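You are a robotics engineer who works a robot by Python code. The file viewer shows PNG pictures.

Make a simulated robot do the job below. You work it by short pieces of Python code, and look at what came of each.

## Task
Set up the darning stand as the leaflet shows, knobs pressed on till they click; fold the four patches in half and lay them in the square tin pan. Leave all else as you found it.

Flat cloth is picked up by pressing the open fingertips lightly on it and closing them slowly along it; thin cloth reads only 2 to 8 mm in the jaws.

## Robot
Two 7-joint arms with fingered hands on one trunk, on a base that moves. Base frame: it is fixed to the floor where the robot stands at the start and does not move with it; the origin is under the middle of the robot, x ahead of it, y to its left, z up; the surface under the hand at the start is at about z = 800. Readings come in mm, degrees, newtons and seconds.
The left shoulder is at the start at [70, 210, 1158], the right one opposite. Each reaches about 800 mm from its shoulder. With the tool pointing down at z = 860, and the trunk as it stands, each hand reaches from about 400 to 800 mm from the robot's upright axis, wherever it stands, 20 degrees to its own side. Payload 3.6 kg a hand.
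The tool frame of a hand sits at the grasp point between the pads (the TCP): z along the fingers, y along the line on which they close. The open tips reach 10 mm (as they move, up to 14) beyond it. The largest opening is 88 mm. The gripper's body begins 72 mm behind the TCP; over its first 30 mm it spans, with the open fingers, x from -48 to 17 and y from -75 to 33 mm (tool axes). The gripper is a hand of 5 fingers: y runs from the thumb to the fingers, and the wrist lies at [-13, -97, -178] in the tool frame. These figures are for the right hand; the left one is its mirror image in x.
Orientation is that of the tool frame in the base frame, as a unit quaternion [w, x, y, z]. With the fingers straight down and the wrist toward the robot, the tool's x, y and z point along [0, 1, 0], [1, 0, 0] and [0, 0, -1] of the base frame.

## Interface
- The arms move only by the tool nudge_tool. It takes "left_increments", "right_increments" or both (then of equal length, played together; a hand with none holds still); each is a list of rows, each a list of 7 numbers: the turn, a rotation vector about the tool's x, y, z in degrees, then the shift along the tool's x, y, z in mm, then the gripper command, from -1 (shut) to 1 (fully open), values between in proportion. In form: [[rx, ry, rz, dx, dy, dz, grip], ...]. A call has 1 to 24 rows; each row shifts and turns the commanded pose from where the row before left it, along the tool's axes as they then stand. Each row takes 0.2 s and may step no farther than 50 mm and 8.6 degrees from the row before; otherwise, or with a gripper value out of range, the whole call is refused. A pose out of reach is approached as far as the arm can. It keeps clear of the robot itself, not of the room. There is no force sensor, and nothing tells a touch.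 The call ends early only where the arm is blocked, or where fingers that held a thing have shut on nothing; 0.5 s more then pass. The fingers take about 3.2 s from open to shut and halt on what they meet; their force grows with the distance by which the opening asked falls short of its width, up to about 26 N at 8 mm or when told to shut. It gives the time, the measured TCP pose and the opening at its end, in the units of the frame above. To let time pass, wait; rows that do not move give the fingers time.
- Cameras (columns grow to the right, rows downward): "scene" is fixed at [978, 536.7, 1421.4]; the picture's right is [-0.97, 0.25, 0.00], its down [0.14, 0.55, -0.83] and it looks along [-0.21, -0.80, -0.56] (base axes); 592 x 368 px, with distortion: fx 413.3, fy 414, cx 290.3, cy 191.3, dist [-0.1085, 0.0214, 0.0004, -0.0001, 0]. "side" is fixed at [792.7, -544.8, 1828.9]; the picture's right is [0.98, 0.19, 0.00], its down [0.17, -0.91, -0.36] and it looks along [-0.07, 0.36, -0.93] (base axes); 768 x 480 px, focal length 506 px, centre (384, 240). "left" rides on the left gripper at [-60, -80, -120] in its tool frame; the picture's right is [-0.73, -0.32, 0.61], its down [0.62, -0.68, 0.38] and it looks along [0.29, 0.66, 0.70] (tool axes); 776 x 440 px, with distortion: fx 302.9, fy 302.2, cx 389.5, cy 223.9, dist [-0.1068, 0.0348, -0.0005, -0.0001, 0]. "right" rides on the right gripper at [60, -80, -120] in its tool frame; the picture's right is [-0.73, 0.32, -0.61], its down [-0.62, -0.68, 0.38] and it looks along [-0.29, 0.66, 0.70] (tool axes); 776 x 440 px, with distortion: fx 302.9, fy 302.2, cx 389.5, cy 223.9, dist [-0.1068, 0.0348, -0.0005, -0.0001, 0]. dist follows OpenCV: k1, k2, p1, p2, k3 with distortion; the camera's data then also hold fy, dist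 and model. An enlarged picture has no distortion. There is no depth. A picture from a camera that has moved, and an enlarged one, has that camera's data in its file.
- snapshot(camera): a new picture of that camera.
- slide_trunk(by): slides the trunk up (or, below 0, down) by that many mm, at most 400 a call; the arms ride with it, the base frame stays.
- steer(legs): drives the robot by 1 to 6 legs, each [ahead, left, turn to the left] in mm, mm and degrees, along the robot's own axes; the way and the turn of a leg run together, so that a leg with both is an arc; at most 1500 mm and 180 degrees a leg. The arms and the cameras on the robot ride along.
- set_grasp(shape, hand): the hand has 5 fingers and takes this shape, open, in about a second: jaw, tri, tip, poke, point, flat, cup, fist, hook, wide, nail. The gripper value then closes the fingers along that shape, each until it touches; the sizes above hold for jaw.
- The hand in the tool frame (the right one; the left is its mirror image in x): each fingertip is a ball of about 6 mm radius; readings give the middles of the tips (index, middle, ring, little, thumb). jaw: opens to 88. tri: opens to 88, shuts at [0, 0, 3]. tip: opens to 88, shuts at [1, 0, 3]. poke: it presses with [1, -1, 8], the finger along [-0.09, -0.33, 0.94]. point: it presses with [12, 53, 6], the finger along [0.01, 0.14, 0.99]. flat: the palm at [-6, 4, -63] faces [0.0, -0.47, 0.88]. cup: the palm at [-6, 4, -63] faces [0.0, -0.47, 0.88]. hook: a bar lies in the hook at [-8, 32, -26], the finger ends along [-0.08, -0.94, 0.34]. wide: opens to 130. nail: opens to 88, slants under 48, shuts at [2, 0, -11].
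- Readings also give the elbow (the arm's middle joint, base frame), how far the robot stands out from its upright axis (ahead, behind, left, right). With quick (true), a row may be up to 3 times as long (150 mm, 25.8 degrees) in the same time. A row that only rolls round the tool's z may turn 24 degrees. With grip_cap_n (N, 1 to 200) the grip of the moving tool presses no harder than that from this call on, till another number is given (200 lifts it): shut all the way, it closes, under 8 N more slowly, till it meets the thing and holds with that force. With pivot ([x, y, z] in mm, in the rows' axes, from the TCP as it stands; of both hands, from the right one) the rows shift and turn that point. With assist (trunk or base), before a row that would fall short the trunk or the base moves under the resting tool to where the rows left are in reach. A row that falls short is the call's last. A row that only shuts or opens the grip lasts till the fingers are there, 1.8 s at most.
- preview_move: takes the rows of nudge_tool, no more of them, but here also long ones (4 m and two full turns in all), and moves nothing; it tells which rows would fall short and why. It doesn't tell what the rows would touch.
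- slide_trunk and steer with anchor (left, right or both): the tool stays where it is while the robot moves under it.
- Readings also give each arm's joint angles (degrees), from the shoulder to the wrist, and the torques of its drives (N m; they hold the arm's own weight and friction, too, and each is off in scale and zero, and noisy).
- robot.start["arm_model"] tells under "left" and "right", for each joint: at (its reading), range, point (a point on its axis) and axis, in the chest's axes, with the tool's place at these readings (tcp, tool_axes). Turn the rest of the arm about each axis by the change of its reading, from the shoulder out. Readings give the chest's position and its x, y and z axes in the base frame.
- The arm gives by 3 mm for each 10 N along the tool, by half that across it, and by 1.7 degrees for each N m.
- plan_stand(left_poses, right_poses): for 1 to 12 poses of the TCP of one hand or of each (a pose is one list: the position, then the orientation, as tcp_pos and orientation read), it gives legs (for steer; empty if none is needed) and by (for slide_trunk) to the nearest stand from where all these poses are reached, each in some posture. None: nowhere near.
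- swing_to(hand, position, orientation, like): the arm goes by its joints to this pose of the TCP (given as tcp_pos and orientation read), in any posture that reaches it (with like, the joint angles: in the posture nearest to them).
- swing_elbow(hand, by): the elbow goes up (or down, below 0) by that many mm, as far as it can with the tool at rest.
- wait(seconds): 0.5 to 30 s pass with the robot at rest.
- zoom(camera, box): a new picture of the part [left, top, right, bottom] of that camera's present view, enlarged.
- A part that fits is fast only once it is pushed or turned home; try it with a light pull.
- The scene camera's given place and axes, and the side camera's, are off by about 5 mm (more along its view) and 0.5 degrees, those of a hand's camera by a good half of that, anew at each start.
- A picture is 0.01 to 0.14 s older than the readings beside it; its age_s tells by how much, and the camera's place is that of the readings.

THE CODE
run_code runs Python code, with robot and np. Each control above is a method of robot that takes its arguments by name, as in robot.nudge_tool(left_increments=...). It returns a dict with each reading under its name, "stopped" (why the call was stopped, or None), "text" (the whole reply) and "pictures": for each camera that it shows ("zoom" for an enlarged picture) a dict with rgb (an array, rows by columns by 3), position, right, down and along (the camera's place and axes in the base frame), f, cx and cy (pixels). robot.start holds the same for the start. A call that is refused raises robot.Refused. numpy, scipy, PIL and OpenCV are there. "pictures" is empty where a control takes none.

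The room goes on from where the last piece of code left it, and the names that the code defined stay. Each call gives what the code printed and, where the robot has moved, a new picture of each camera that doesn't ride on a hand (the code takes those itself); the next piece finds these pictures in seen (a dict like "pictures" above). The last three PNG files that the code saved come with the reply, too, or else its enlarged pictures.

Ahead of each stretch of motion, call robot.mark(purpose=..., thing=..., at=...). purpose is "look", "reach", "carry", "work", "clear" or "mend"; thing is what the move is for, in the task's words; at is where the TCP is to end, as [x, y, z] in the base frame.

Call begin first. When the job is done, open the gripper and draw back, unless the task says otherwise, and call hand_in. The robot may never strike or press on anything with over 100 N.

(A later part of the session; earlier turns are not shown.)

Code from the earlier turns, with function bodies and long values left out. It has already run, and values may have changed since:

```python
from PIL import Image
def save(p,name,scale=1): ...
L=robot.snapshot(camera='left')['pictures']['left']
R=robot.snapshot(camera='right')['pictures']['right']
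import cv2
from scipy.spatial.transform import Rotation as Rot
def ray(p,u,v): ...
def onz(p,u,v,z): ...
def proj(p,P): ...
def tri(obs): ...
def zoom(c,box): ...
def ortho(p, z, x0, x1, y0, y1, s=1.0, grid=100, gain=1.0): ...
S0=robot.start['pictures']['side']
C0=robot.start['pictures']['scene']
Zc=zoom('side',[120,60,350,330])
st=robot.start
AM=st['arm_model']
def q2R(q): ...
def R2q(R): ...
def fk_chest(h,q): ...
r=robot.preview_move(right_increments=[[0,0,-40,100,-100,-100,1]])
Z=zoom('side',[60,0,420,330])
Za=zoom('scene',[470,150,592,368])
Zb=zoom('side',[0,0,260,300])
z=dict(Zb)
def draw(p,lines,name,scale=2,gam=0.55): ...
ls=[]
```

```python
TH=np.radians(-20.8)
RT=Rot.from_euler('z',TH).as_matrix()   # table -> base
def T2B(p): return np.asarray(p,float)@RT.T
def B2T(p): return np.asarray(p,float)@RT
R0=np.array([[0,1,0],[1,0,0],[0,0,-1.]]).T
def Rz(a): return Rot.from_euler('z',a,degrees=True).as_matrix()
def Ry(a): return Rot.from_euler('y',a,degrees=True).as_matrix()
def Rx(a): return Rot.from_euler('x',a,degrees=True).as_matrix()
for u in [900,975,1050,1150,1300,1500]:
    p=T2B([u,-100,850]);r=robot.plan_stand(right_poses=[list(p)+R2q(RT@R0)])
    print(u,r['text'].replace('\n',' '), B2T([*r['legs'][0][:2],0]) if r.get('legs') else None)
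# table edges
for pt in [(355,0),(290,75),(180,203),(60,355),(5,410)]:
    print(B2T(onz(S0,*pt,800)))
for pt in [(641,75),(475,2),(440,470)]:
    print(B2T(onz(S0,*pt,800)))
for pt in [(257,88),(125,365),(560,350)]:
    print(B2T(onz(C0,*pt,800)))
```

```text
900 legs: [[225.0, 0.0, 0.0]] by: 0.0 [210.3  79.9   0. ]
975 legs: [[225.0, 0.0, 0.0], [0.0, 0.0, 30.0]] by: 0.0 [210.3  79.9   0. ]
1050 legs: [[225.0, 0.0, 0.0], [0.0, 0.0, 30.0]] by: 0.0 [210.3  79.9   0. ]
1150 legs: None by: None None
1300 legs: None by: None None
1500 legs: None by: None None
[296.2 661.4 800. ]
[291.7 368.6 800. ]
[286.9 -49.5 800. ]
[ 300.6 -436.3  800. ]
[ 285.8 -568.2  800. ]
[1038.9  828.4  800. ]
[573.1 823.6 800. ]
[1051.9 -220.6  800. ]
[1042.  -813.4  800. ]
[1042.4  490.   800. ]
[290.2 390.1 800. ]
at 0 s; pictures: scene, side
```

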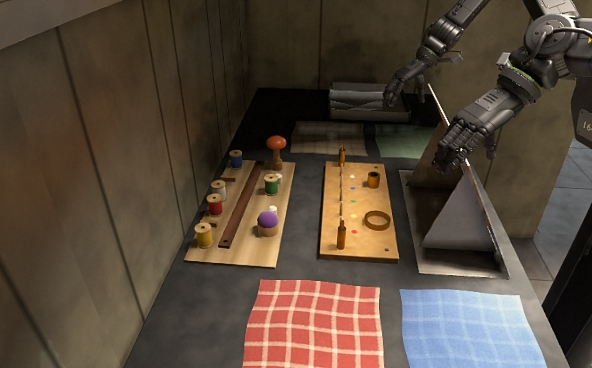

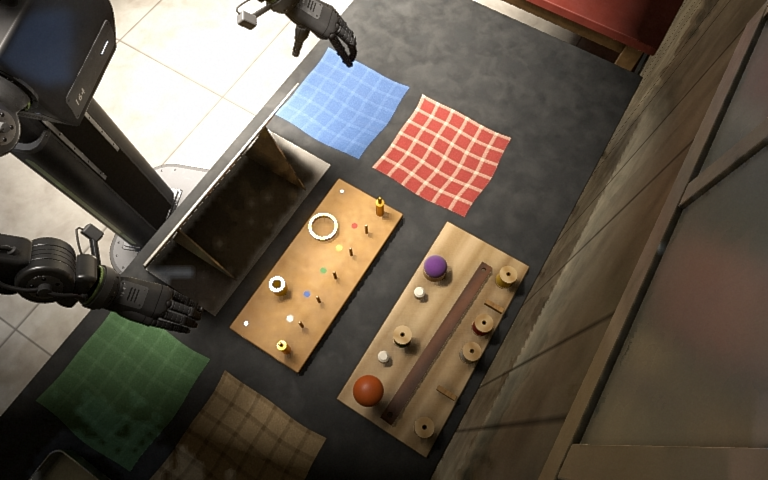

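```python
from scipy.spatial.transform import Slerp
CAM={'right':dict(p=np.array([60,-80,-120.]),R=None),'left':dict(p=np.array([-60,-80,-120.]),R=None)}
for h,P in [('left',L),('right',R)]:
    Rt=q2R(st[h+'_orientation']);CAM[h]['R']=Rt.T@np.array([P['right'],P['down'],P['along']]).T
    print(Rt.T@(P['position']-np.array(st[h+'_tcp_pos'])))
def vcam(h,p,Rt):
    Rc=Rt@CAM[h]['R'];d={k:R[k] for k in ['f','fy','cx','cy','dist']}
    d.update(position=p+Rt@CAM[h]['p'],right=Rc[:,0],down=Rc[:,1],along=Rc[:,2]);return d
def ori(yaw=0,tilt=0,roll=0):
    # table frame: yaw about z; then tilt of the fingers toward +u, roll of the fingers toward +v
    return RT@Rx(roll)@Ry(-tilt)@Rz(yaw)@R0
LF=T2B([[474,212,1055],[474,-210,1055],[330,-210,802],[330,212,802]])
print(proj(R,LF)*1.5)
print(B2T(st['right_tcp_pos']),B2T(st['left_tcp_pos']))
res=[]
for u in range(250,520,30):
  for v in range(-330,0,30):
    for z in range(1000,1200,30):
      for yaw in range(20,100,10):
        c=vcam('right',T2B([u,v,z]),ori(yaw))
        dd=(LF-c['position'])@c['along']
        if dd.min()<50: continue
        uv=proj(c,LF)
        if uv[:,0].min()<5 or uv[:,1].min()<5 or uv[:,1].max()>435: continue
        if any((a>370 and b>140) for a,b in uv): continue
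        cost=np.linalg.norm(np.array([u,v,z])-B2T(st['right_tcp_pos']))+2*abs(yaw-21)
        res.append((cost,u,v,z,yaw,cv2.contourArea(uv.astype(np.float32))))
res.sort()
for r_ in res[:15]: print(r_)
```

```text
[ -59.3  -80.4 -120.2]
[  60.   -79.3 -119.3]
[[-101869.4 -142793. ]
 [    539.4     350.5]
 [   -177.6     837. ]
 [  -9479.6   -3594.9]]
[ 516.9 -237.2  997.4] [ 504.7  261.8 1102.1]
(np.float64(191.36994179540076), 490, -210, 1060, 80, 44392.313046908355)
(np.float64(206.96616479093598), 490, -180, 1060, 80, 55284.62454306663)
(np.float64(209.1264963119088), 490, -180, 1030, 90, 49528.06053502264)
(np.float64(211.36994179540076), 490, -210, 1060, 90, 34944.45139193337)
(np.float64(214.47444345790763), 490, -240, 1090, 80, 33191.310592486814)
(np.float64(218.1955505951262), 490, -210, 1090, 80, 39857.7224481001)
(np.float64(219.86014000562503), 490, -270, 1090, 80, 27935.838186408553)
(np.float64(220.8258779018886), 460, -180, 1090, 70, 60653.92630969887)
(np.float64(226.43343941147296), 490, -210, 1120, 70, 44064.01889472213)
(np.float64(226.96616479093598), 490, -180, 1060, 90, 43932.528881837265)
(np.float64(228.010801844137), 490, -150, 1090, 70, 72402.07069273802)
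(np.float64(228.66529987378817), 490, -150, 1060, 80, 70311.79770463122)
(np.float64(230.046267960259), 460, -210, 1090, 80, 43287.2460214537)
(np.float64(230.12037494411075), 490, -180, 1090, 80, 48473.49589901787)
(np.float64(233.0810931622482), 490, -300, 1090, 80, 23732.87958751523)
at 0 s; pictures: none, as the robot has not moved
```

```python
from scipy.optimize import least_squares
def seg(a,b,n): return np.linspace(np.array(a,float),np.array(b,float),n)
# easel as points in the table frame
EP=np.concatenate([seg([330+146*t,-212,802+256*t],[330+146*t,214,802+256*t],30) for t in np.linspace(0,1,20)]+
   [seg([445,v,1005],[505,v,805],15) for v in (-130,130)])
from scipy.spatial import cKDTree
EK=cKDTree(T2B(EP))
OFFZ=np.array([0,0,-3.0])
def chest_of(u,v,head,z):  # head in the table frame
    return T2B([u,v,z]),RT@Rz(head)
def fk(h,q,ch):
    p,Rr,pts,axs=fk_chest(h,q);c,Rc=ch
    return c+Rc@p,Rc@Rr,c+pts@Rc.T,axs@Rc.T
def ik(h,p,Rt,ch,q0,w=0.02,it=60):
    rg=np.array(AM[h]['range']);q=np.clip(np.array(q0,float),rg[:,0]+1,rg[:,1]-1)
    for _ in range(it):
        pp,Rr,pts,axs=fk(h,q,ch)
        e=np.r_[(p-pp)/200,Rot.from_matrix(Rt@Rr.T).as_rotvec()]
        if np.linalg.norm(e)<1e-4: break
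        J=np.vstack([np.cross(axs,pp-pts).T/200,axs.T])
        free=np.ones(7,bool)
        for k in range(3):
            Jf=J*free;dq=Jf.T@np.linalg.solve(Jf@Jf.T+w**2*np.eye(6),e)
            bad=((q<=rg[:,0]+1.001)&(dq<0))|((q>=rg[:,1]-1.001)&(dq>0))
            if not bad.any(): break
            free&=~bad
        dq=np.degrees(dq);m=np.abs(dq).max()
        if m>20: dq*=20/m
        q=np.clip(q+dq,rg[:,0]+1,rg[:,1]-1)
    return q,np.linalg.norm(e)
def body(h,p,Rt,pts=None):
    s=1 if h=='right' else -1
    hp=[([60*s,-80,-120],28),([-13*s,-97,-178],48),([-13*s,-70,-135],42),([-13*s,-35,-95],38),([-13*s,0,-72],36),([-13*s,35,-45],30),([0,-50,-40],16),([0,-50,0],9),([-13*s,50,-8],25)]
    P=[p+Rt@np.array(a) for a,_ in hp];r=[b for _,b in hp]
    if pts is not None:
        for a in seg(pts[3],pts[5],8): P.append(a);r.append(50)
        for a in seg(pts[1],pts[3],8): P.append(a);r.append(58)
    return np.array(P),np.array(r)
def clear(h,p,Rt,pts=None):
    P,r=body(h,p,Rt,pts);return (EK.query(P)[0]-r).min()
def margin(h,q):
    rg=np.array(AM[h]['range']);return np.minimum(q-rg[:,0],rg[:,1]-q).min()
rng=np.random.default_rng(0)
def sols(h,p,Rt,ch,n=10):
    out=[]
    for k in range(n):
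        q0=np.array(AM[h]['at']) if k==0 else np.array([rng.uniform(0,130),rng.uniform(0,100),rng.uniform(-120,20),rng.uniform(30,110),rng.uniform(20,130),rng.uniform(-50,50),rng.uniform(-30,90)])
        q,e=ik(h,p,Rt,ch,q0)
        if e<2e-3:
            pts=fk(h,q,ch)[2];out.append((min(clear(h,p,Rt,pts),60)+min(margin(h,q),20),clear(h,p,Rt,pts),margin(h,q),q,B2T(pts[3])))
    out.sort(key=lambda a:-a[0]);return out
import time
t0=time.time()
for z in [1158,1260]:
  ch=chest_of(230,0,0,z)
  for name,pt in [('blue',[990,-175,845]),('white',[990,0,845]),('pin',[680,-60,860]),('pin2',[680,60,860]),('sock',[592,-90,900])]:
    for yaw,tilt in [(0,0),(45,0),(90,0),(0,20),(45,20),(60,30),(90,30),(75,45)]:
        s=sols('right',T2B(pt),ori(yaw,tilt),ch,6)
        if s: print(z,name,yaw,tilt,len(s),'clr %.0f mar %.0f'%s[0][1:3],s[0][3].round(),s[0][4].round())
print(time.time()-t0)
```

```text
1158 blue 0 20 3 clr 10 mar 44 [ 72.  21. -92.  48.  31. -30.  65.] [ 580. -293. 1068.]
1158 blue 45 20 5 clr -6 mar 9 [ 72.   9. -77.  11. 122. -35. -77.] [ 593. -231. 1073.]
1158 blue 60 30 5 clr -8 mar 9 [  70.   10.  -61.   11.  118.  -39. -103.] [ 590. -238. 1067.]
1158 blue 75 45 4 clr 9 mar 24 [  78.   17. -123.   27.   19.   30.   33.] [ 587. -277. 1079.]
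1158 pin 0 0 1 clr 55 mar 4 [  88.   31. -113.  123.   38.  -77.  105.] [ 573. -346. 1140.]
1158 pin 45 0 5 clr 59 mar 25 [ 70.  46. -91. 119.  48. -53.  39.] [ 519. -409. 1080.]
1158 pin 90 0 4 clr 70 mar 31 [ 73.  43. -91. 103.  97. -50. -38.] [ 532. -396. 1089.]
1158 pin 0 20 4 clr -34 mar 1 [   5.   13.  -39.  128.  157.   80. -141.] [ 347. -258.  858.]
1158 pin 45 20 5 clr 39 mar 4 [ 106.   30. -143.  128.   -1.  -50.  101.] [ 569. -345. 1213.]
1158 pin 60 30 4 clr 31 mar 13 [  96.   40. -134.  128.   -8.  -46.   76.] [ 548. -388. 1165.]
1158 pin 90 30 4 clr 51 mar 21 [ 63.  50. -88. 123.  47. -41. -17.] [ 494. -426. 1062.]
1158 pin 75 45 5 clr 27 mar 15 [ 48.  52. -83. 129.  -0. -41.  14.] [ 457. -433. 1018.]
1158 pin2 0 0 3 clr 58 mar 9 [  98.    4. -120.  107.   51.  -72.  118.] [ 604. -204. 1186.]
1158 pin2 45 0 3 clr 45 mar 34 [  89.   20. -112.  109.   46.  -47.   65.] [ 595. -288. 1145.]
1158 pin2 90 0 3 clr 94 mar 1 [ 113.    2. -146.   95.   16.   15.   86.] [ 589. -202. 1256.]
1158 pin2 0 20 5 clr 17 mar 4 [ 109.  -15. -138.  112.   41.  -77.  149.] [ 580. -112. 1234.]
1158 pin2 45 20 4 clr 12 mar 15 [  70.   24. -100.  117.   13.  -66.   62.] [ 570. -306. 1052.]
1158 pin2 60 30 5 clr 8 mar 18 [ 37.  23. -68. 118.   7. -63.  13.] [ 481. -305.  931.]
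1158 pin2 90 30 3 clr 35 mar 30 [  81.   25. -107.  114.   35.  -41.   14.] [ 582. -316. 1107.]
1158 pin2 75 45 4 clr 31 mar 23 [  85.   20. -122.  119.   -6.  -58.   56.] [ 592. -289. 1117.]
1158 sock 45 0 6 clr 7 mar 2 [ 100.   53. -122.  142.   41.  -48.   63.] [ 501. -439. 1181.]
1158 sock 90 0 6 clr 40 mar 17 [ 108.   50. -128.  127.  104.  -29.  -30.] [ 507. -430. 1209.]
1260 pin 0 0 5 clr 37 mar 5 [  61.   32. -101.  111.   19.  -76.   95.] [ 536. -348. 1123.]
1260 pin 45 0 2 clr 65 mar 36 [  69.   40. -107.  108.   34.  -38.   49.] [ 529. -386. 1162.]
1260 pin 90 0 5 clr 103 mar 43 [  68.   38. -100.   92.   99.  -38.  -48.] [ 537. -374. 1158.]
1260 pin 0 20 5 clr -35 mar 18 [-13.  -5. -22. 113. -31. -49.  24.] [ 255. -170.  958.]
1260 pin 45 20 6 clr 29 mar 27 [  71.   39. -120.  114.  -10.  -47.   80.] [ 533. -383. 1164.]
1260 pin 60 30 6 clr 8 mar 31 [ 24.  43. -65. 113.   3. -36.  13.] [ 409. -397. 1043.]
1260 pin 90 30 4 clr 46 mar 34 [ 58.  45. -98. 110.  32. -28. -11.] [ 496. -406. 1131.]
1260 pin 75 45 5 clr 20 mar 18 [  65.   42. -119.  113.  146.   41. -123.] [ 513. -395. 1143.]
1260 pin2 0 0 5 clr 59 mar 11 [  82.    2. -124.   96.   37.  -70.  118.] [ 599. -195. 1200.]
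1260 pin2 45 0 3 clr 93 mar 7 [  94.    3. -140.   98.   22.  -30.  105.] [ 605. -204. 1263.]
1260 pin2 90 0 4 clr 105 mar 28 [  80.   15. -119.   83.  108.  -24.  -37.] [ 594. -263. 1196.]
1260 pin2 0 20 5 clr 17 mar 1 [  90.  -17. -146.   98.   31.  -78.  150.] [ 587. -106. 1236.]
1260 pin2 45 20 5 clr -6 mar 25 [ 39.  22. -81. 104.  -2. -56.  43.] [ 485. -298. 1033.]
1260 pin2 60 30 4 clr 38 mar 27 [  69.   19. -120.  104.  -10.  -52.   70.] [ 572. -283. 1142.]
1260 pin2 90 30 4 clr 2 mar 34 [ 38.  23. -73. 101.  29. -47. -25.] [ 483. -304. 1034.]
1260 pin2 75 45 6 clr 29 mar 5 [  66.   19. -120.  104.  159.   52. -125.] [ 564. -287. 1127.]
1260 sock 0 0 5 clr -22 mar 4 [  94.   23. -139.  134.   24.  -77.  134.] [ 588. -311. 1260.]
1260 sock 45 0 4 clr 7 mar 13 [  86.   47. -129.  131.   17.  -43.   74.] [ 522. -418. 1229.]
1260 sock 90 0 4 clr 40 mar 25 [  85.   49. -122.  118.   88.  -26.  -29.] [ 517. -423. 1228.]
1260 sock 0 20 6 clr -28 mar 10 [-13.  25. -43. 134. -35. -70.  52.] [ 255. -322.  977.]
1260 sock 45 20 5 clr -43 mar 9 [-17.  26. -24. 135.  12. -55. -12.] [ 242. -333.  984.]
1260 sock 60 30 6 clr -40 mar 10 [ 24.  58. -75. 134. -11. -43.  30.] [ 382. -453. 1092.]
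1260 sock 90 30 6 clr -12 mar 12 [  67.   57. -112.  132.   13.  -34.   10.] [ 467. -452. 1176.]
1260 sock 75 45 6 clr -44 mar 11 [-22.  33. -25. 133.  20. -35. -53.] [ 225. -365. 1005.]
5.52151083946228
at 0 s; pictures: none, as the robot has not moved
```

```python
res=[]
for u in range(340,520,20):
  for v in range(-260,-60,20):
    for z in range(1100,1200,20):
      for yaw in range(40,100,10):
        c=vcam('right',T2B([u,v,z]),ori(yaw))
        dd=(LF-c['position'])@c['along']
        if dd.min()<50: continue
        uv=proj(c,LF)
        if uv[:,0].min()<5 or uv[:,1].min()<5 or uv[:,1].max()>435: continue
        if any((a>370 and b>140) for a,b in uv): continue
        res.append((-cv2.contourArea(uv.astype(np.float32)),u,v,z,yaw,uv.round().tolist()))
res.sort()
for r_ in res[:8]: print(r_)

# ---- motion helpers
S=dict(st)   # latest readings
CMD={h:(np.array(st[h+'_tcp_pos'],float),q2R(st[h+'_orientation'])) for h in ['left','right']}
GRIP={'left':1.0,'right':1.0}
def meas(h): return np.array(S[h+'_tcp_pos'],float),q2R(S[h+'_orientation'])
def chest(): return np.array(S['chest position'],float),np.array(S['chest axes'],float).T
def upd(r):
    for k,v in r.items():
        if k!='pictures': S[k]=v
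    if r.get('stopped'): print('STOPPED:',r['stopped'])
    return r
def sync(h=None):
    for k in ([h] if h else ['left','right']): CMD[k]=meas(k)
def yaw_of(Rt):
    y=RT.T@Rt[:,1];return np.degrees(np.arctan2(y[1],y[0]))
def show(h='right'):
    p,Rt=meas(h);cp,cR=CMD[h]
    print(h,'t',S['t'],'tcpT',B2T(p),'err',B2T(p-cp),'rot',np.degrees(Rot.from_matrix(Rt@cR.T).as_rotvec())@RT,'gap',S[h+'_finger_gap'],'q',np.round(S[h+'_joint angles']),'elbT',B2T(S[h+'_elbow']))
def path(start,wps,step=40,astep=7.5,smooth=0):
    # wps: (pos in base, R, grip, optional step)
    out=[];p0,Ra,g0=start
    for w in wps:
        p1,Rb,g1=w[:3];s=w[3] if len(w)>3 else step
        ang=np.degrees(Rot.from_matrix(Ra.T@Rb).magnitude())
        n=max(1,int(np.ceil(np.linalg.norm(p1-p0)/s-1e-6)),int(np.ceil(ang/astep-1e-6)))
        if len(w)>4: n=max(n,w[4])
        rv=Rot.from_matrix(Ra.T@Rb).as_rotvec()
        for i in range(1,n+1):
            t=i/n;out.append((p0+(p1-p0)*t,Ra@Rot.from_rotvec(rv*t).as_matrix(),g0+(g1-g0)*t))
        p0,Ra,g0=p1,Rb,g1
    return out
def rows(start,poses):
    p0,Ra=start[:2];rs=[]
    for p,Rb,g in poses:
        rs.append([*np.degrees(Rot.from_matrix(Ra.T@Rb).as_rotvec()).tolist(),*(Ra.T@(p-p0)).tolist(),float(np.clip(g,-1,1))]);p0,Ra=p,Rb
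    return rs
def simulate(h,poses,ch=None,q=None):
    ch=ch or chest();q=np.array(S[h+'_joint angles'] if q is None else q,float);mc=1e9;mm=1e9;me=0
    for p,Rb,g in poses:
        q,e=ik(h,p,Rb,ch,q);mc=min(mc,clear(h,p,Rb,fk(h,q,ch)[2]));mm=min(mm,margin(h,q));me=max(me,e)
    return dict(clear=round(mc),margin=round(mm),err=round(me,3),q=q.round(),elbow=B2T(fk(h,q,ch)[2][3]).round())
def plan(h,wps,**kw): return path((*CMD[h],GRIP[h]),wps,**kw)
def check(h,wps,**kw):
    ps=plan(h,wps,**kw);print(len(ps),'rows',simulate(h,ps))
    if len(ps)<=24: print(robot.preview_move(**{h+'_increments':rows(CMD[h],ps)})['text'].split('\n'+h+' fingertips')[0])
def go(h,wps,step=40,astep=7.5,**kw):
    ps=plan(h,wps,step=step,astep=astep)
    for i in range(0,len(ps),24):
        c=ps[i:i+24];r=upd(robot.nudge_tool(**{h+'_increments':rows(CMD[h],c)},**kw))
        CMD[h]=c[-1][:2];GRIP[h]=c[-1][2]
        if r.get('stopped'): print(r['text']);break
    show(h);return r
def mark(purpose,thing,atT): robot.mark(purpose=purpose,thing=thing,at=[round(float(a),1) for a in T2B(atT)])
ch=(chest()[0]+[0,0,110],chest()[1])
ps=path((CMD['right'][0]+[0,0,110],CMD['right'][1],1),[(T2B([440,-160,1125]),ori(70),1)])
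print(simulate('right',ps,ch))
```

```text
(-73969.79239852997, 460, -140, 1120, 60, [[339.0, 14.0], [347.0, 420.0], [86.0, 418.0], [180.0, 102.0]])
(-73683.6628728325, 500, -140, 1100, 70, [[363.0, 11.0], [273.0, 428.0], [8.0, 393.0], [202.0, 89.0]])
(-73176.52124994212, 480, -140, 1100, 70, [[376.0, 21.0], [311.0, 429.0], [45.0, 392.0], [214.0, 95.0]])
(-72606.13110988669, 460, -140, 1100, 70, [[389.0, 31.0], [345.0, 430.0], [77.0, 392.0], [227.0, 102.0]])
(-71080.35065808216, 500, -140, 1140, 60, [[302.0, 9.0], [270.0, 427.0], [22.0, 428.0], [149.0, 101.0]])
(-68818.8264244848, 480, -140, 1140, 60, [[317.0, 18.0], [303.0, 422.0], [58.0, 421.0], [164.0, 106.0]])
(-67401.88458774358, 460, -160, 1120, 60, [[339.0, 5.0], [345.0, 385.0], [94.0, 394.0], [183.0, 93.0]])
(-66951.62141460237, 460, -140, 1140, 60, [[331.0, 27.0], [331.0, 417.0], [89.0, 416.0], [178.0, 110.0]])
{'clear': 48, 'margin': 11, 'err': np.float64(0.0), 'q': array([ 31., 112., -35., 133., 121., -42., -30.]), 'elbow': array([ 213., -454., 1367.])}
at 0 s; pictures: none, as the robot has not moved
```

```python
mark('look','leaflet',[470,-148,1130])
r=upd(robot.slide_trunk(by=110));print(r['text'])
for h in CMD: CMD[h]=(CMD[h][0]+[0,0,110],CMD[h][1])
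show('right');show('left')
go('right',[(T2B([470,-148,1130]),ori(60),1)])
R1=robot.snapshot(camera='right')['pictures']['right'];save(R1,'R1.png',1.5)
```

```text
t: 2.0
left_tcp_pos: [565.3, 65.4, 1211.7]
left_orientation: [-0.002, 0.707, 0.707, 0.0]
left_finger_gap: 87.8
left_shape: jaw
left_fingertips: [[-5.0, 49.0, 2.7], [9.0, 50.1, 2.1], [23.1, 50.5, 0.2], [34.8, 48.4, -15.8], [0.0, -50.6, 0.9]]
left_joint angles: [124.8, 27.0, -112.8, 98.4, 84.3, -67.0, 73.0]
left_joint torques: [11.35, 1.71, 8.52, -2.32, -0.22, 0.18, -0.2]
left_elbow: [311.0, 325.0, 1421.0]
right_tcp_pos: [399.5, -405.4, 1106.7]
right_orientation: [-0.002, 0.707, 0.707, 0.001]
right_finger_gap: 87.8
right_shape: jaw
right_fingertips: [[4.4, 49.5, 1.1], [-9.4, 49.4, 3.6], [-22.2, 50.1, 0.2], [-36.4, 49.0, -16.1], [-0.7, -49.1, 1.2]]
right_joint angles: [7.5, 132.1, -32.6, 129.1, 84.6, -16.2, 41.7]
right_joint torques: [4.33, 8.58, 4.17, -2.15, 0.04, 0.48, -0.02]
right_elbow: [69.0, -448.0, 1463.0]
trunk travel left (down, up): [-803.0, 137.0]
robot x, y, heading: [-0.3, -1.4, 0.0]
stands out: [630.0, 270.0, 400.0, 520.0]
chest position: [3.1, -1.3, 1267.2]
chest axes: [[1.0, 0.0001, -0.0024], [-0.0001, 1.0, 0.001], [0.0024, -0.001, 1.0]]
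right t 2.0 tcpT [ 517.4 -237.1 1106.7] err [ 0.5  0.1 -0.7] rot [ 0.2  0.1 -0. ] gap 87.8 q [  8. 132. -33. 129.  85. -16.  42.] elbT [ 223.6 -394.3 1463. ]
left t 2.0 tcpT [ 505.2  261.9 1211.7] err [ 0.5  0.1 -0.4] rot [0.  0.1 0. ] gap 87.8 q [ 125.   27. -113.   98.   84.  -67.   73.] elbT [ 175.3  414.3 1421. ]
right t 4.5 tcpT [ 469.8 -147.7 1130.4] err [-0.2  0.3  0.4] rot [ 0.1 -0.  -0. ] gap 87.8 q [ 19. 112. -23. 132. 112. -38. -12.] elbT [ 232.9 -444.2 1378. ]
at 4 s; pictures: scene, side, R1.png
```

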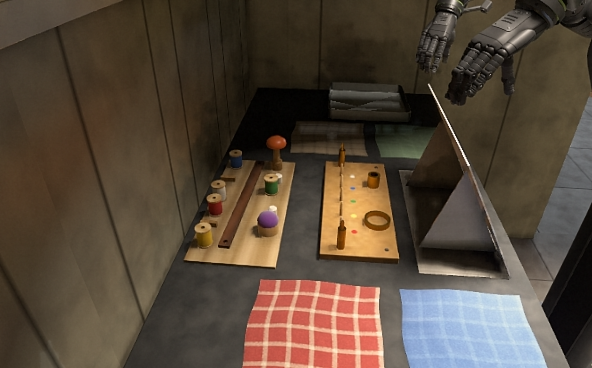

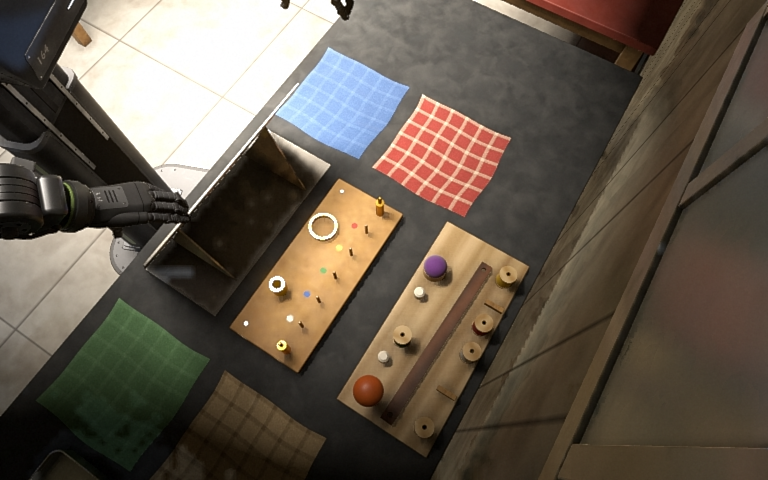

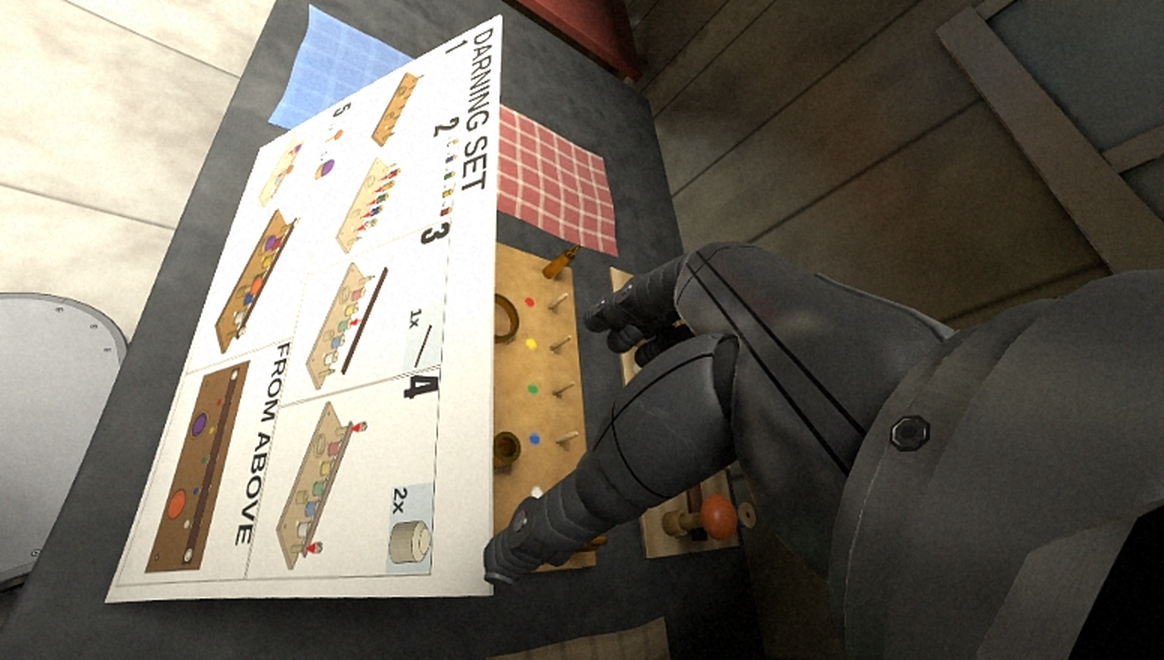

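```python
def mosaic(cam,pts3,tile=(129,73),base=None):
    # pts3: HxWx3 world points; sample them from zoomed tiles
    base=base or robot.snapshot(camera=cam)['pictures'][cam]
    H,W=pts3.shape[:2];P=pts3.reshape(-1,3)
    b=dict(base);b['dist']=None
    uv=proj(b,P);out=np.zeros((H*W,3),np.uint8);done=np.zeros(H*W,bool)
    Hh,Ww=base['rgb'].shape[:2]
    tw,th=tile
    for y in np.arange(max(0,uv[:,1].min()-2),min(Hh,uv[:,1].max()),th-4):
        for x in np.arange(max(0,uv[:,0].min()-2),min(Ww,uv[:,0].max()),tw-4):
            m=(uv[:,0]>=x)&(uv[:,0]<x+tw)&(uv[:,1]>=y)&(uv[:,1]<y+th)&~done
            if not m.any(): continue
            x0=min(x,Ww-tw);y0=min(y,Hh-th)
            z=zoom(cam,[int(x0),int(y0),int(x0)+tw,int(y0)+th]);w=proj(z,P).astype(np.float32)
            h2,w2=z['rgb'].shape[:2]
            ok=(w[:,0]>=1)&(w[:,0]<w2-2)&(w[:,1]>=1)&(w[:,1]<h2-2)&~done
            im=cv2.remap(np.asarray(z['rgb']).astype(np.uint8),w[:,0].reshape(H,W),w[:,1].reshape(H,W),cv2.INTER_LINEAR).reshape(-1,3)
            out[ok]=im[ok];done|=ok
    return out.reshape(H,W,3)
s=3.6
a,b=np.meshgrid(np.linspace(1.02,-0.02,int(310*s)),np.linspace(220,-220,int(440*s)),indexing='ij')
P=T2B(np.stack([328+146*a,b,802+256*a],-1))
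LEAF=mosaic('right',P,tile=(160,90),base=R1)
Image.fromarray(LEAF).save('leaf.png')
```

```text
at 4 s; pictures: leaf.png
```

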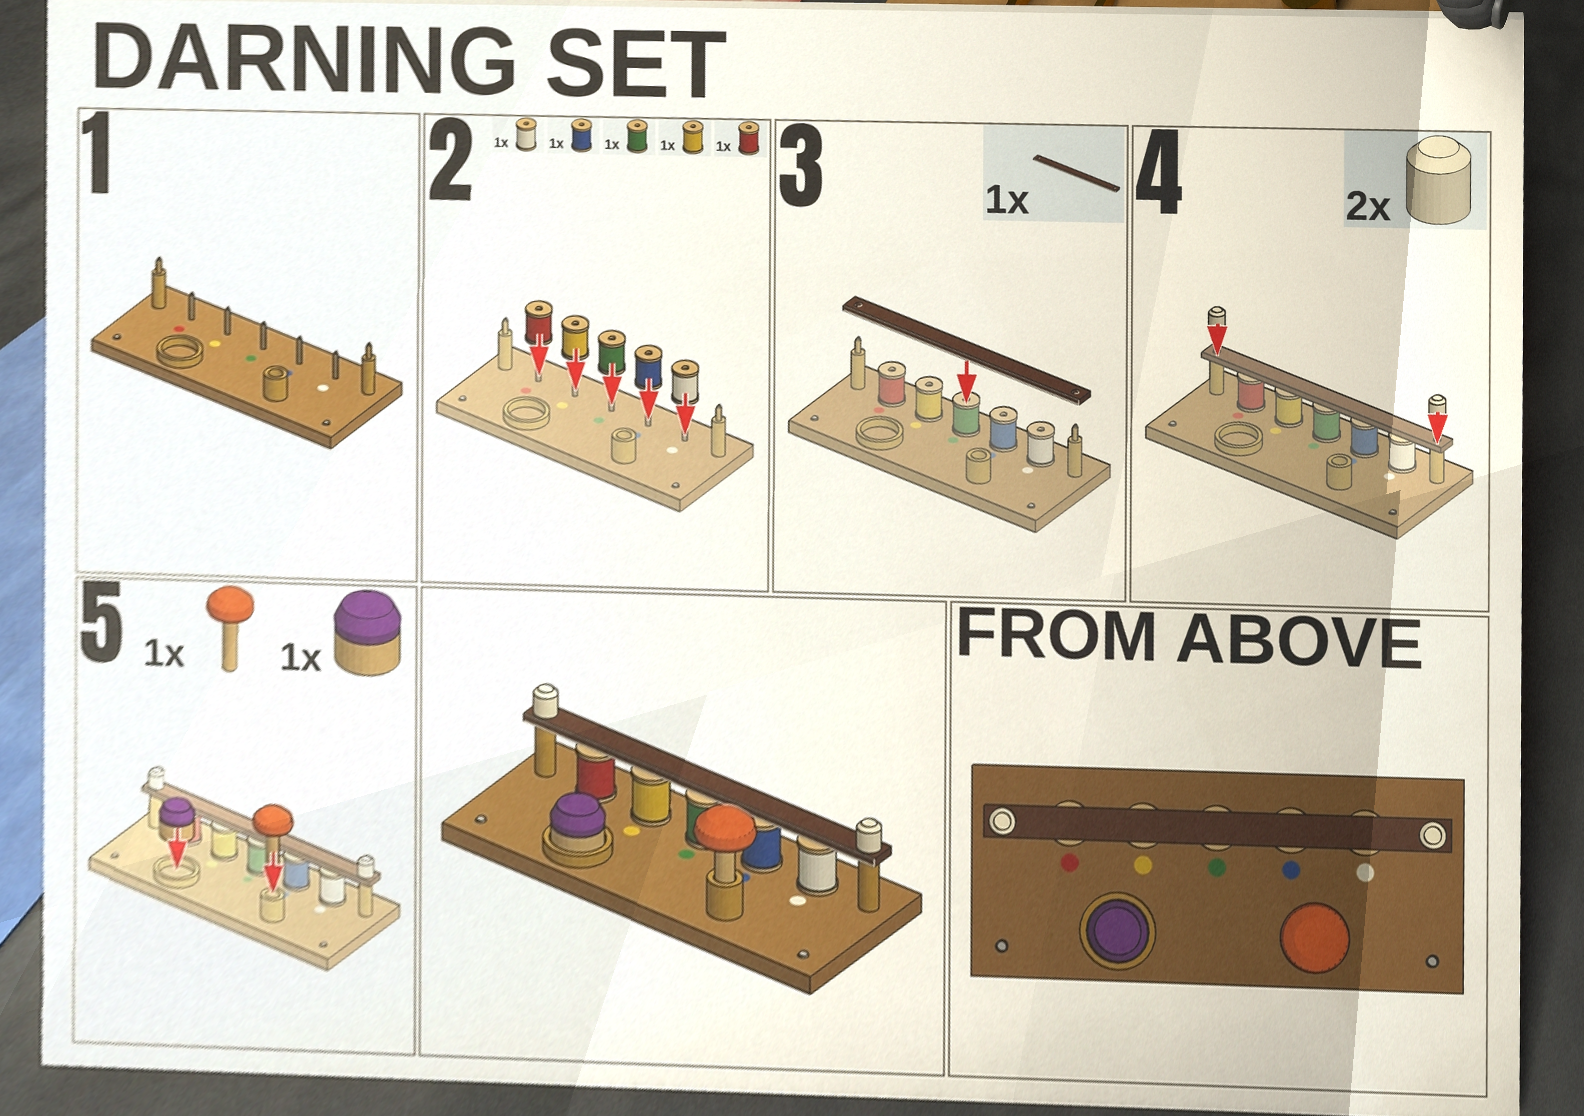

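```python
def zat(cam,PT,k=5,base=None):
    # enlarged picture round a table-frame point
    base=base or robot.snapshot(camera=cam)['pictures'][cam]
    b=dict(base);b['dist']=None
    H,W=base['rgb'].shape[:2];c=proj(b,T2B(PT));w=W/k;h=H/k
    x0=int(round(np.clip(c[0]-w/2,0,W-w)));y0=int(round(np.clip(c[1]-h/2,0,H-h)))
    return zoom(cam,[x0,y0,min(W,x0+int(round(w))),min(H,y0+int(round(h)))])
def gsave(p,name,scale=2,gam=0.75,grid=0):
    im=(255*(np.asarray(p['rgb'])/255.)**gam).astype(np.uint8)
    im=cv2.resize(im,None,fx=scale,fy=scale,interpolation=cv2.INTER_CUBIC)
    Image.fromarray(im).save(name)
REF={}
REF['s_standL']=zat('side',[650,95,830],4);REF['s_standR']=zat('side',[650,-105,830],4)
REF['c_stand']=zat('scene',[650,20,835],3.2)
REF['s_trayL']=zat('side',[920,100,830],4);REF['s_trayR']=zat('side',[920,-100,830],4)
REF['c_tray']=zat('scene',[920,20,835],2.9)
REF['r_stand']=zat('right',[660,0,830],2)
for k in ['s_standL','s_standR','c_stand']: gsave(REF[k],k+'.png')
```

```text
at 4 s; pictures: s_standL.png, s_standR.png, c_stand.png
```

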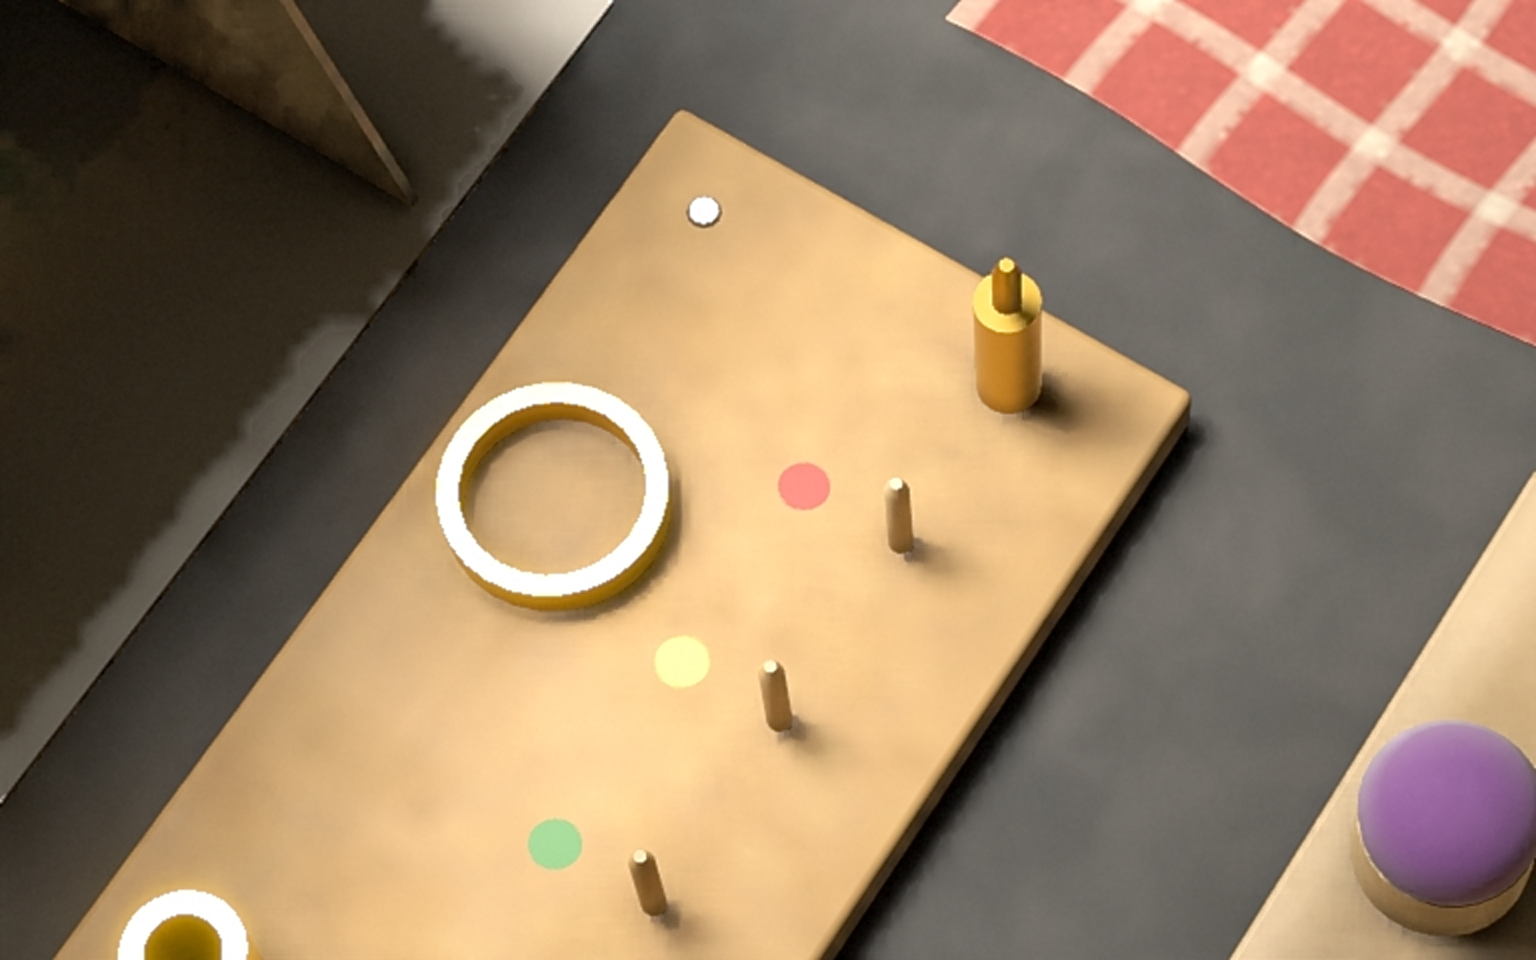

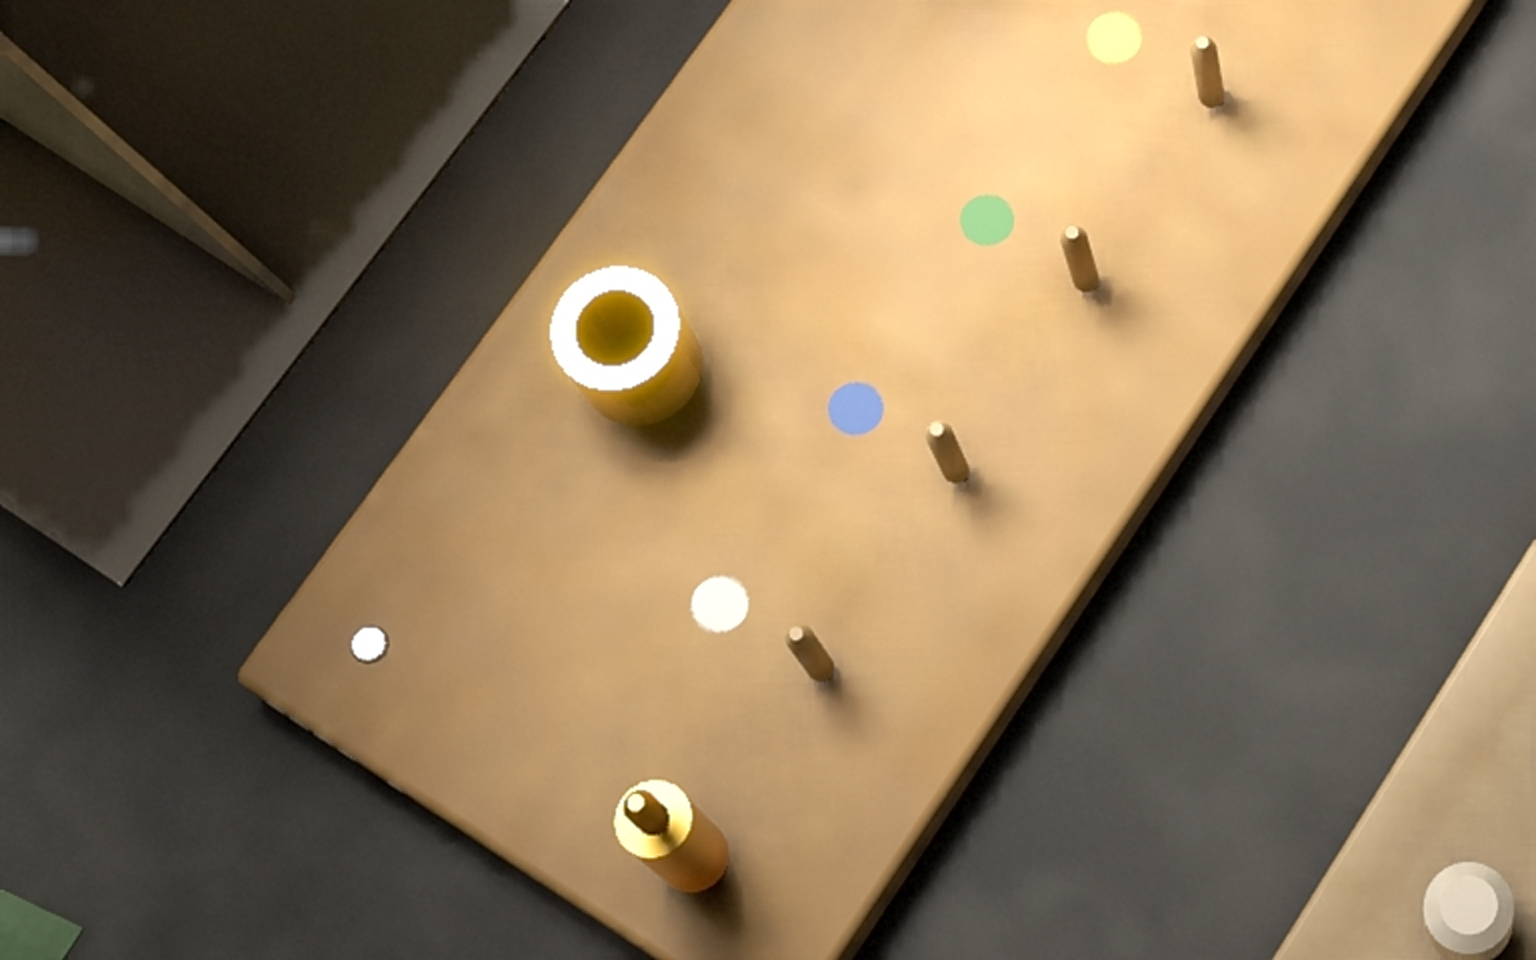

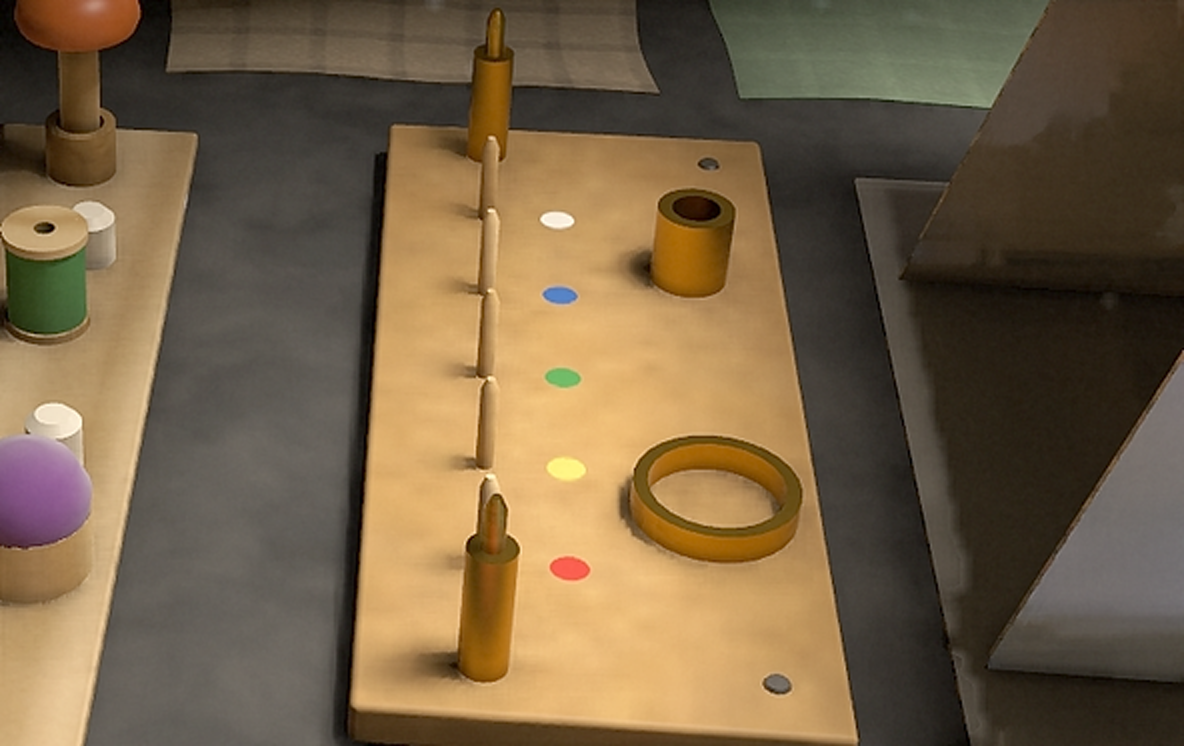

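```python
for k in ['s_trayL','s_trayR','c_tray']: gsave(REF[k],k+'.png')
```

```text
at 4 s; pictures: s_trayL.png, s_trayR.png, c_tray.png
```

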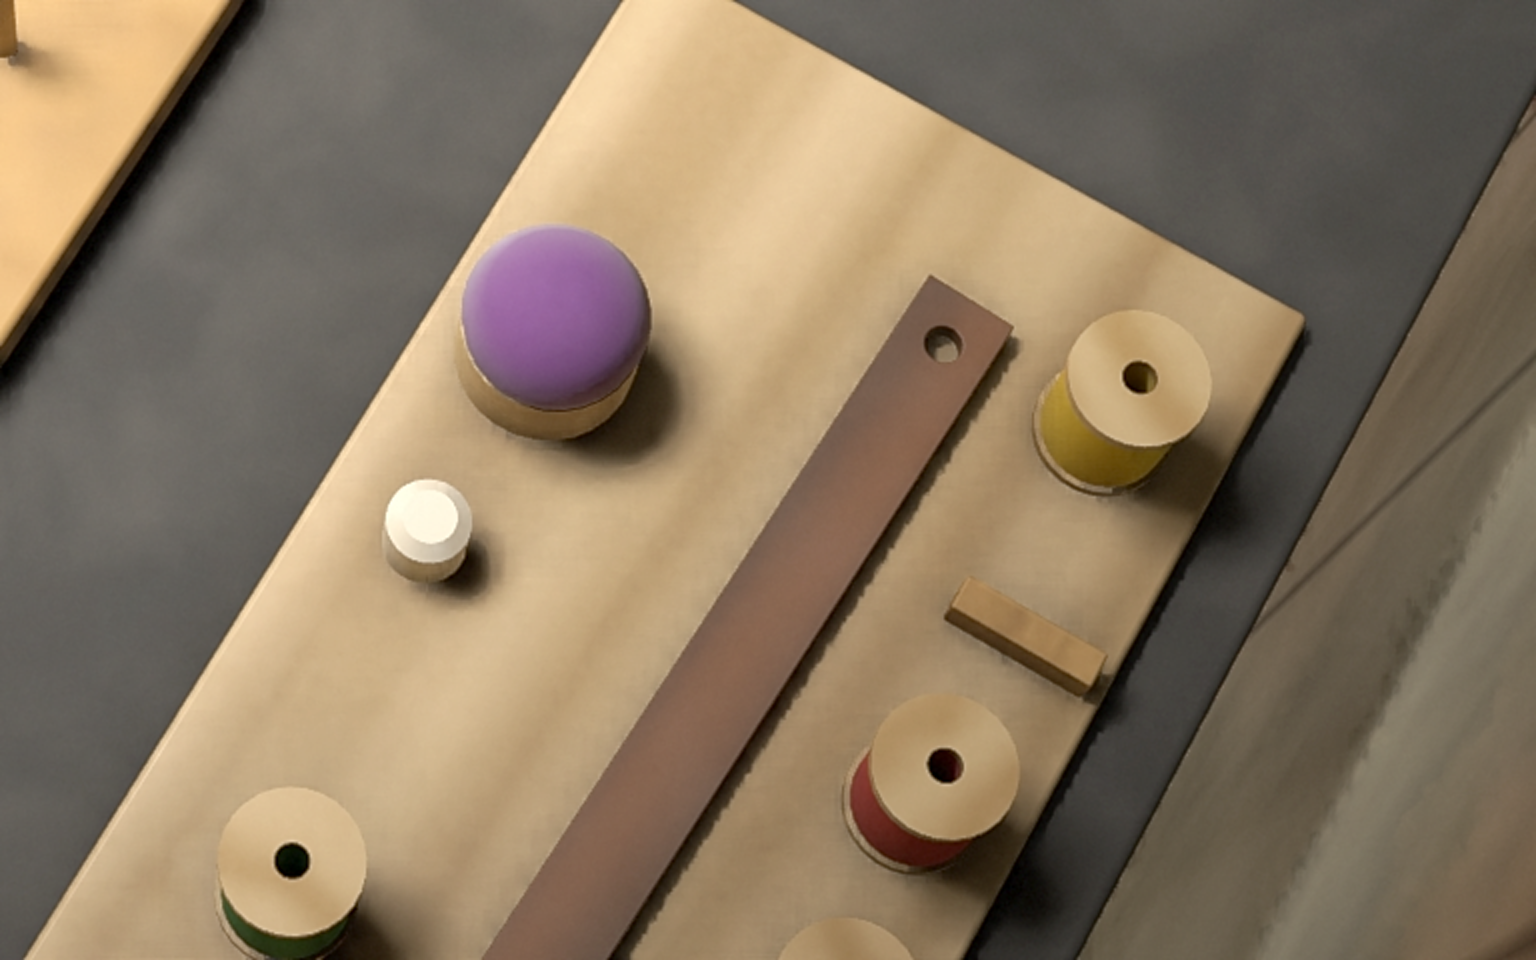

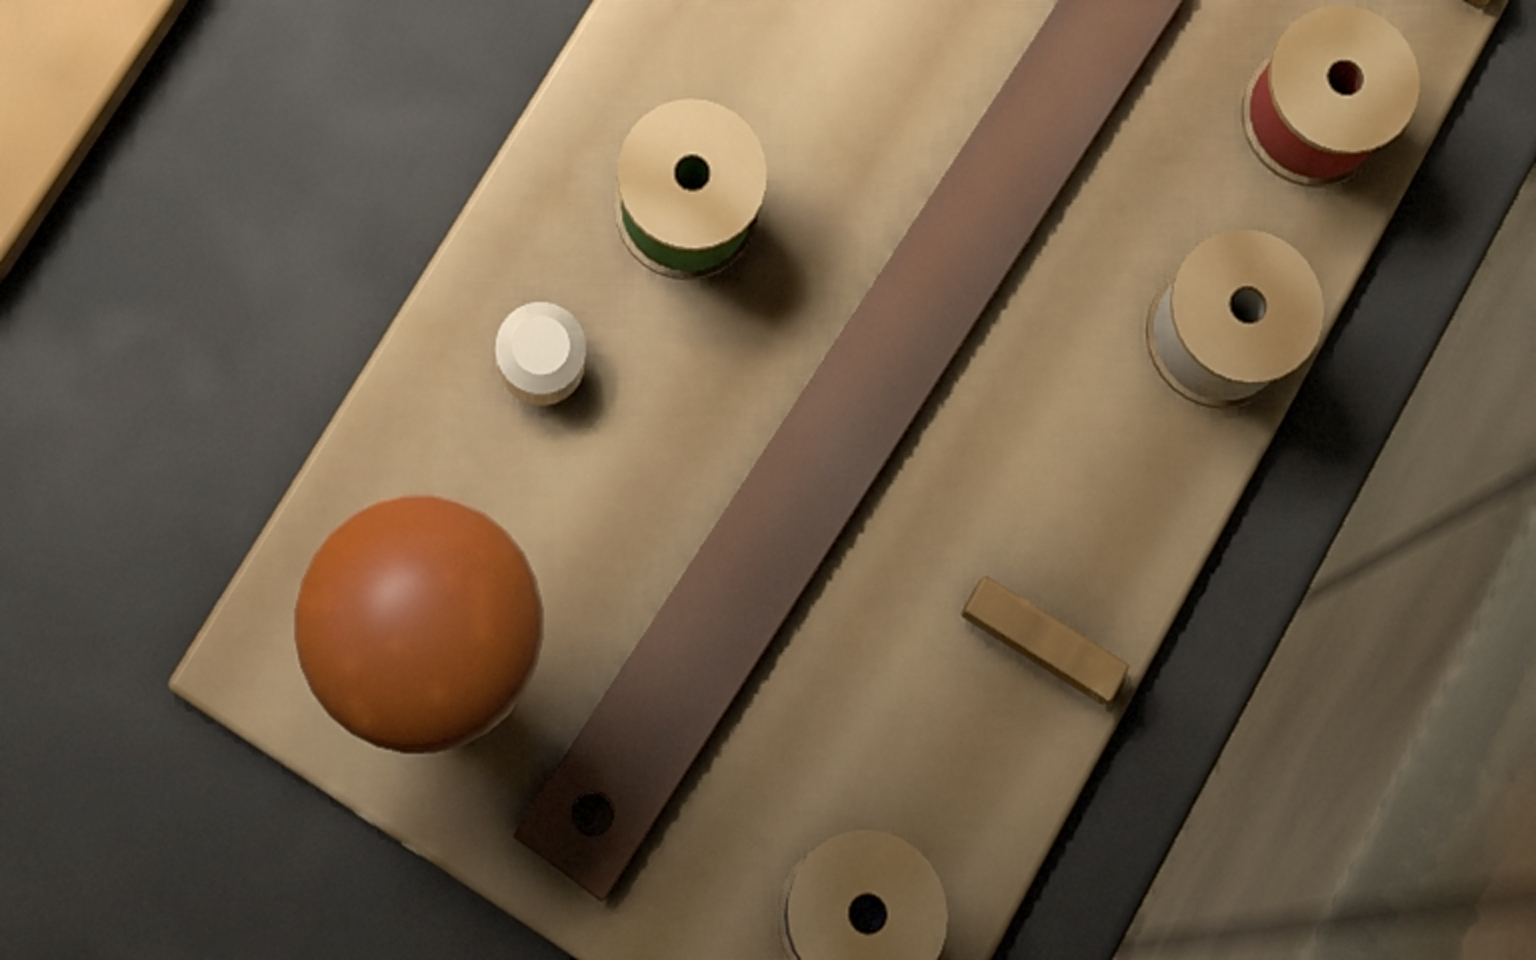

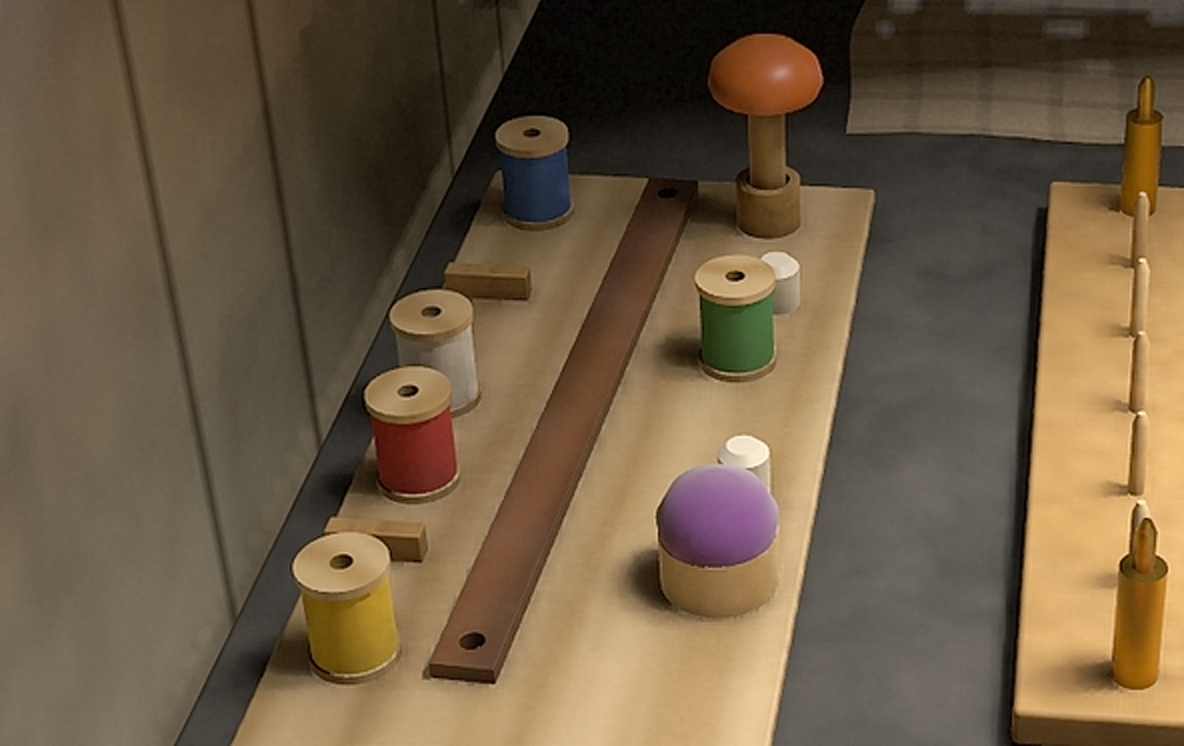

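```python
REF['l_stand']=zat('left',[690,30,830],3)
REF['l_tray']=zat('left',[900,30,830],3)
POSE={'r_stand':('right',*meas('right')),'l_stand':('left',*meas('left')),'l_tray':('left',*meas('left'))}
for k in ['r_stand','l_stand','l_tray']: gsave(REF[k],k+'.png')
```

```text
at 4 s; pictures: r_stand.png, l_stand.png, l_tray.png
```

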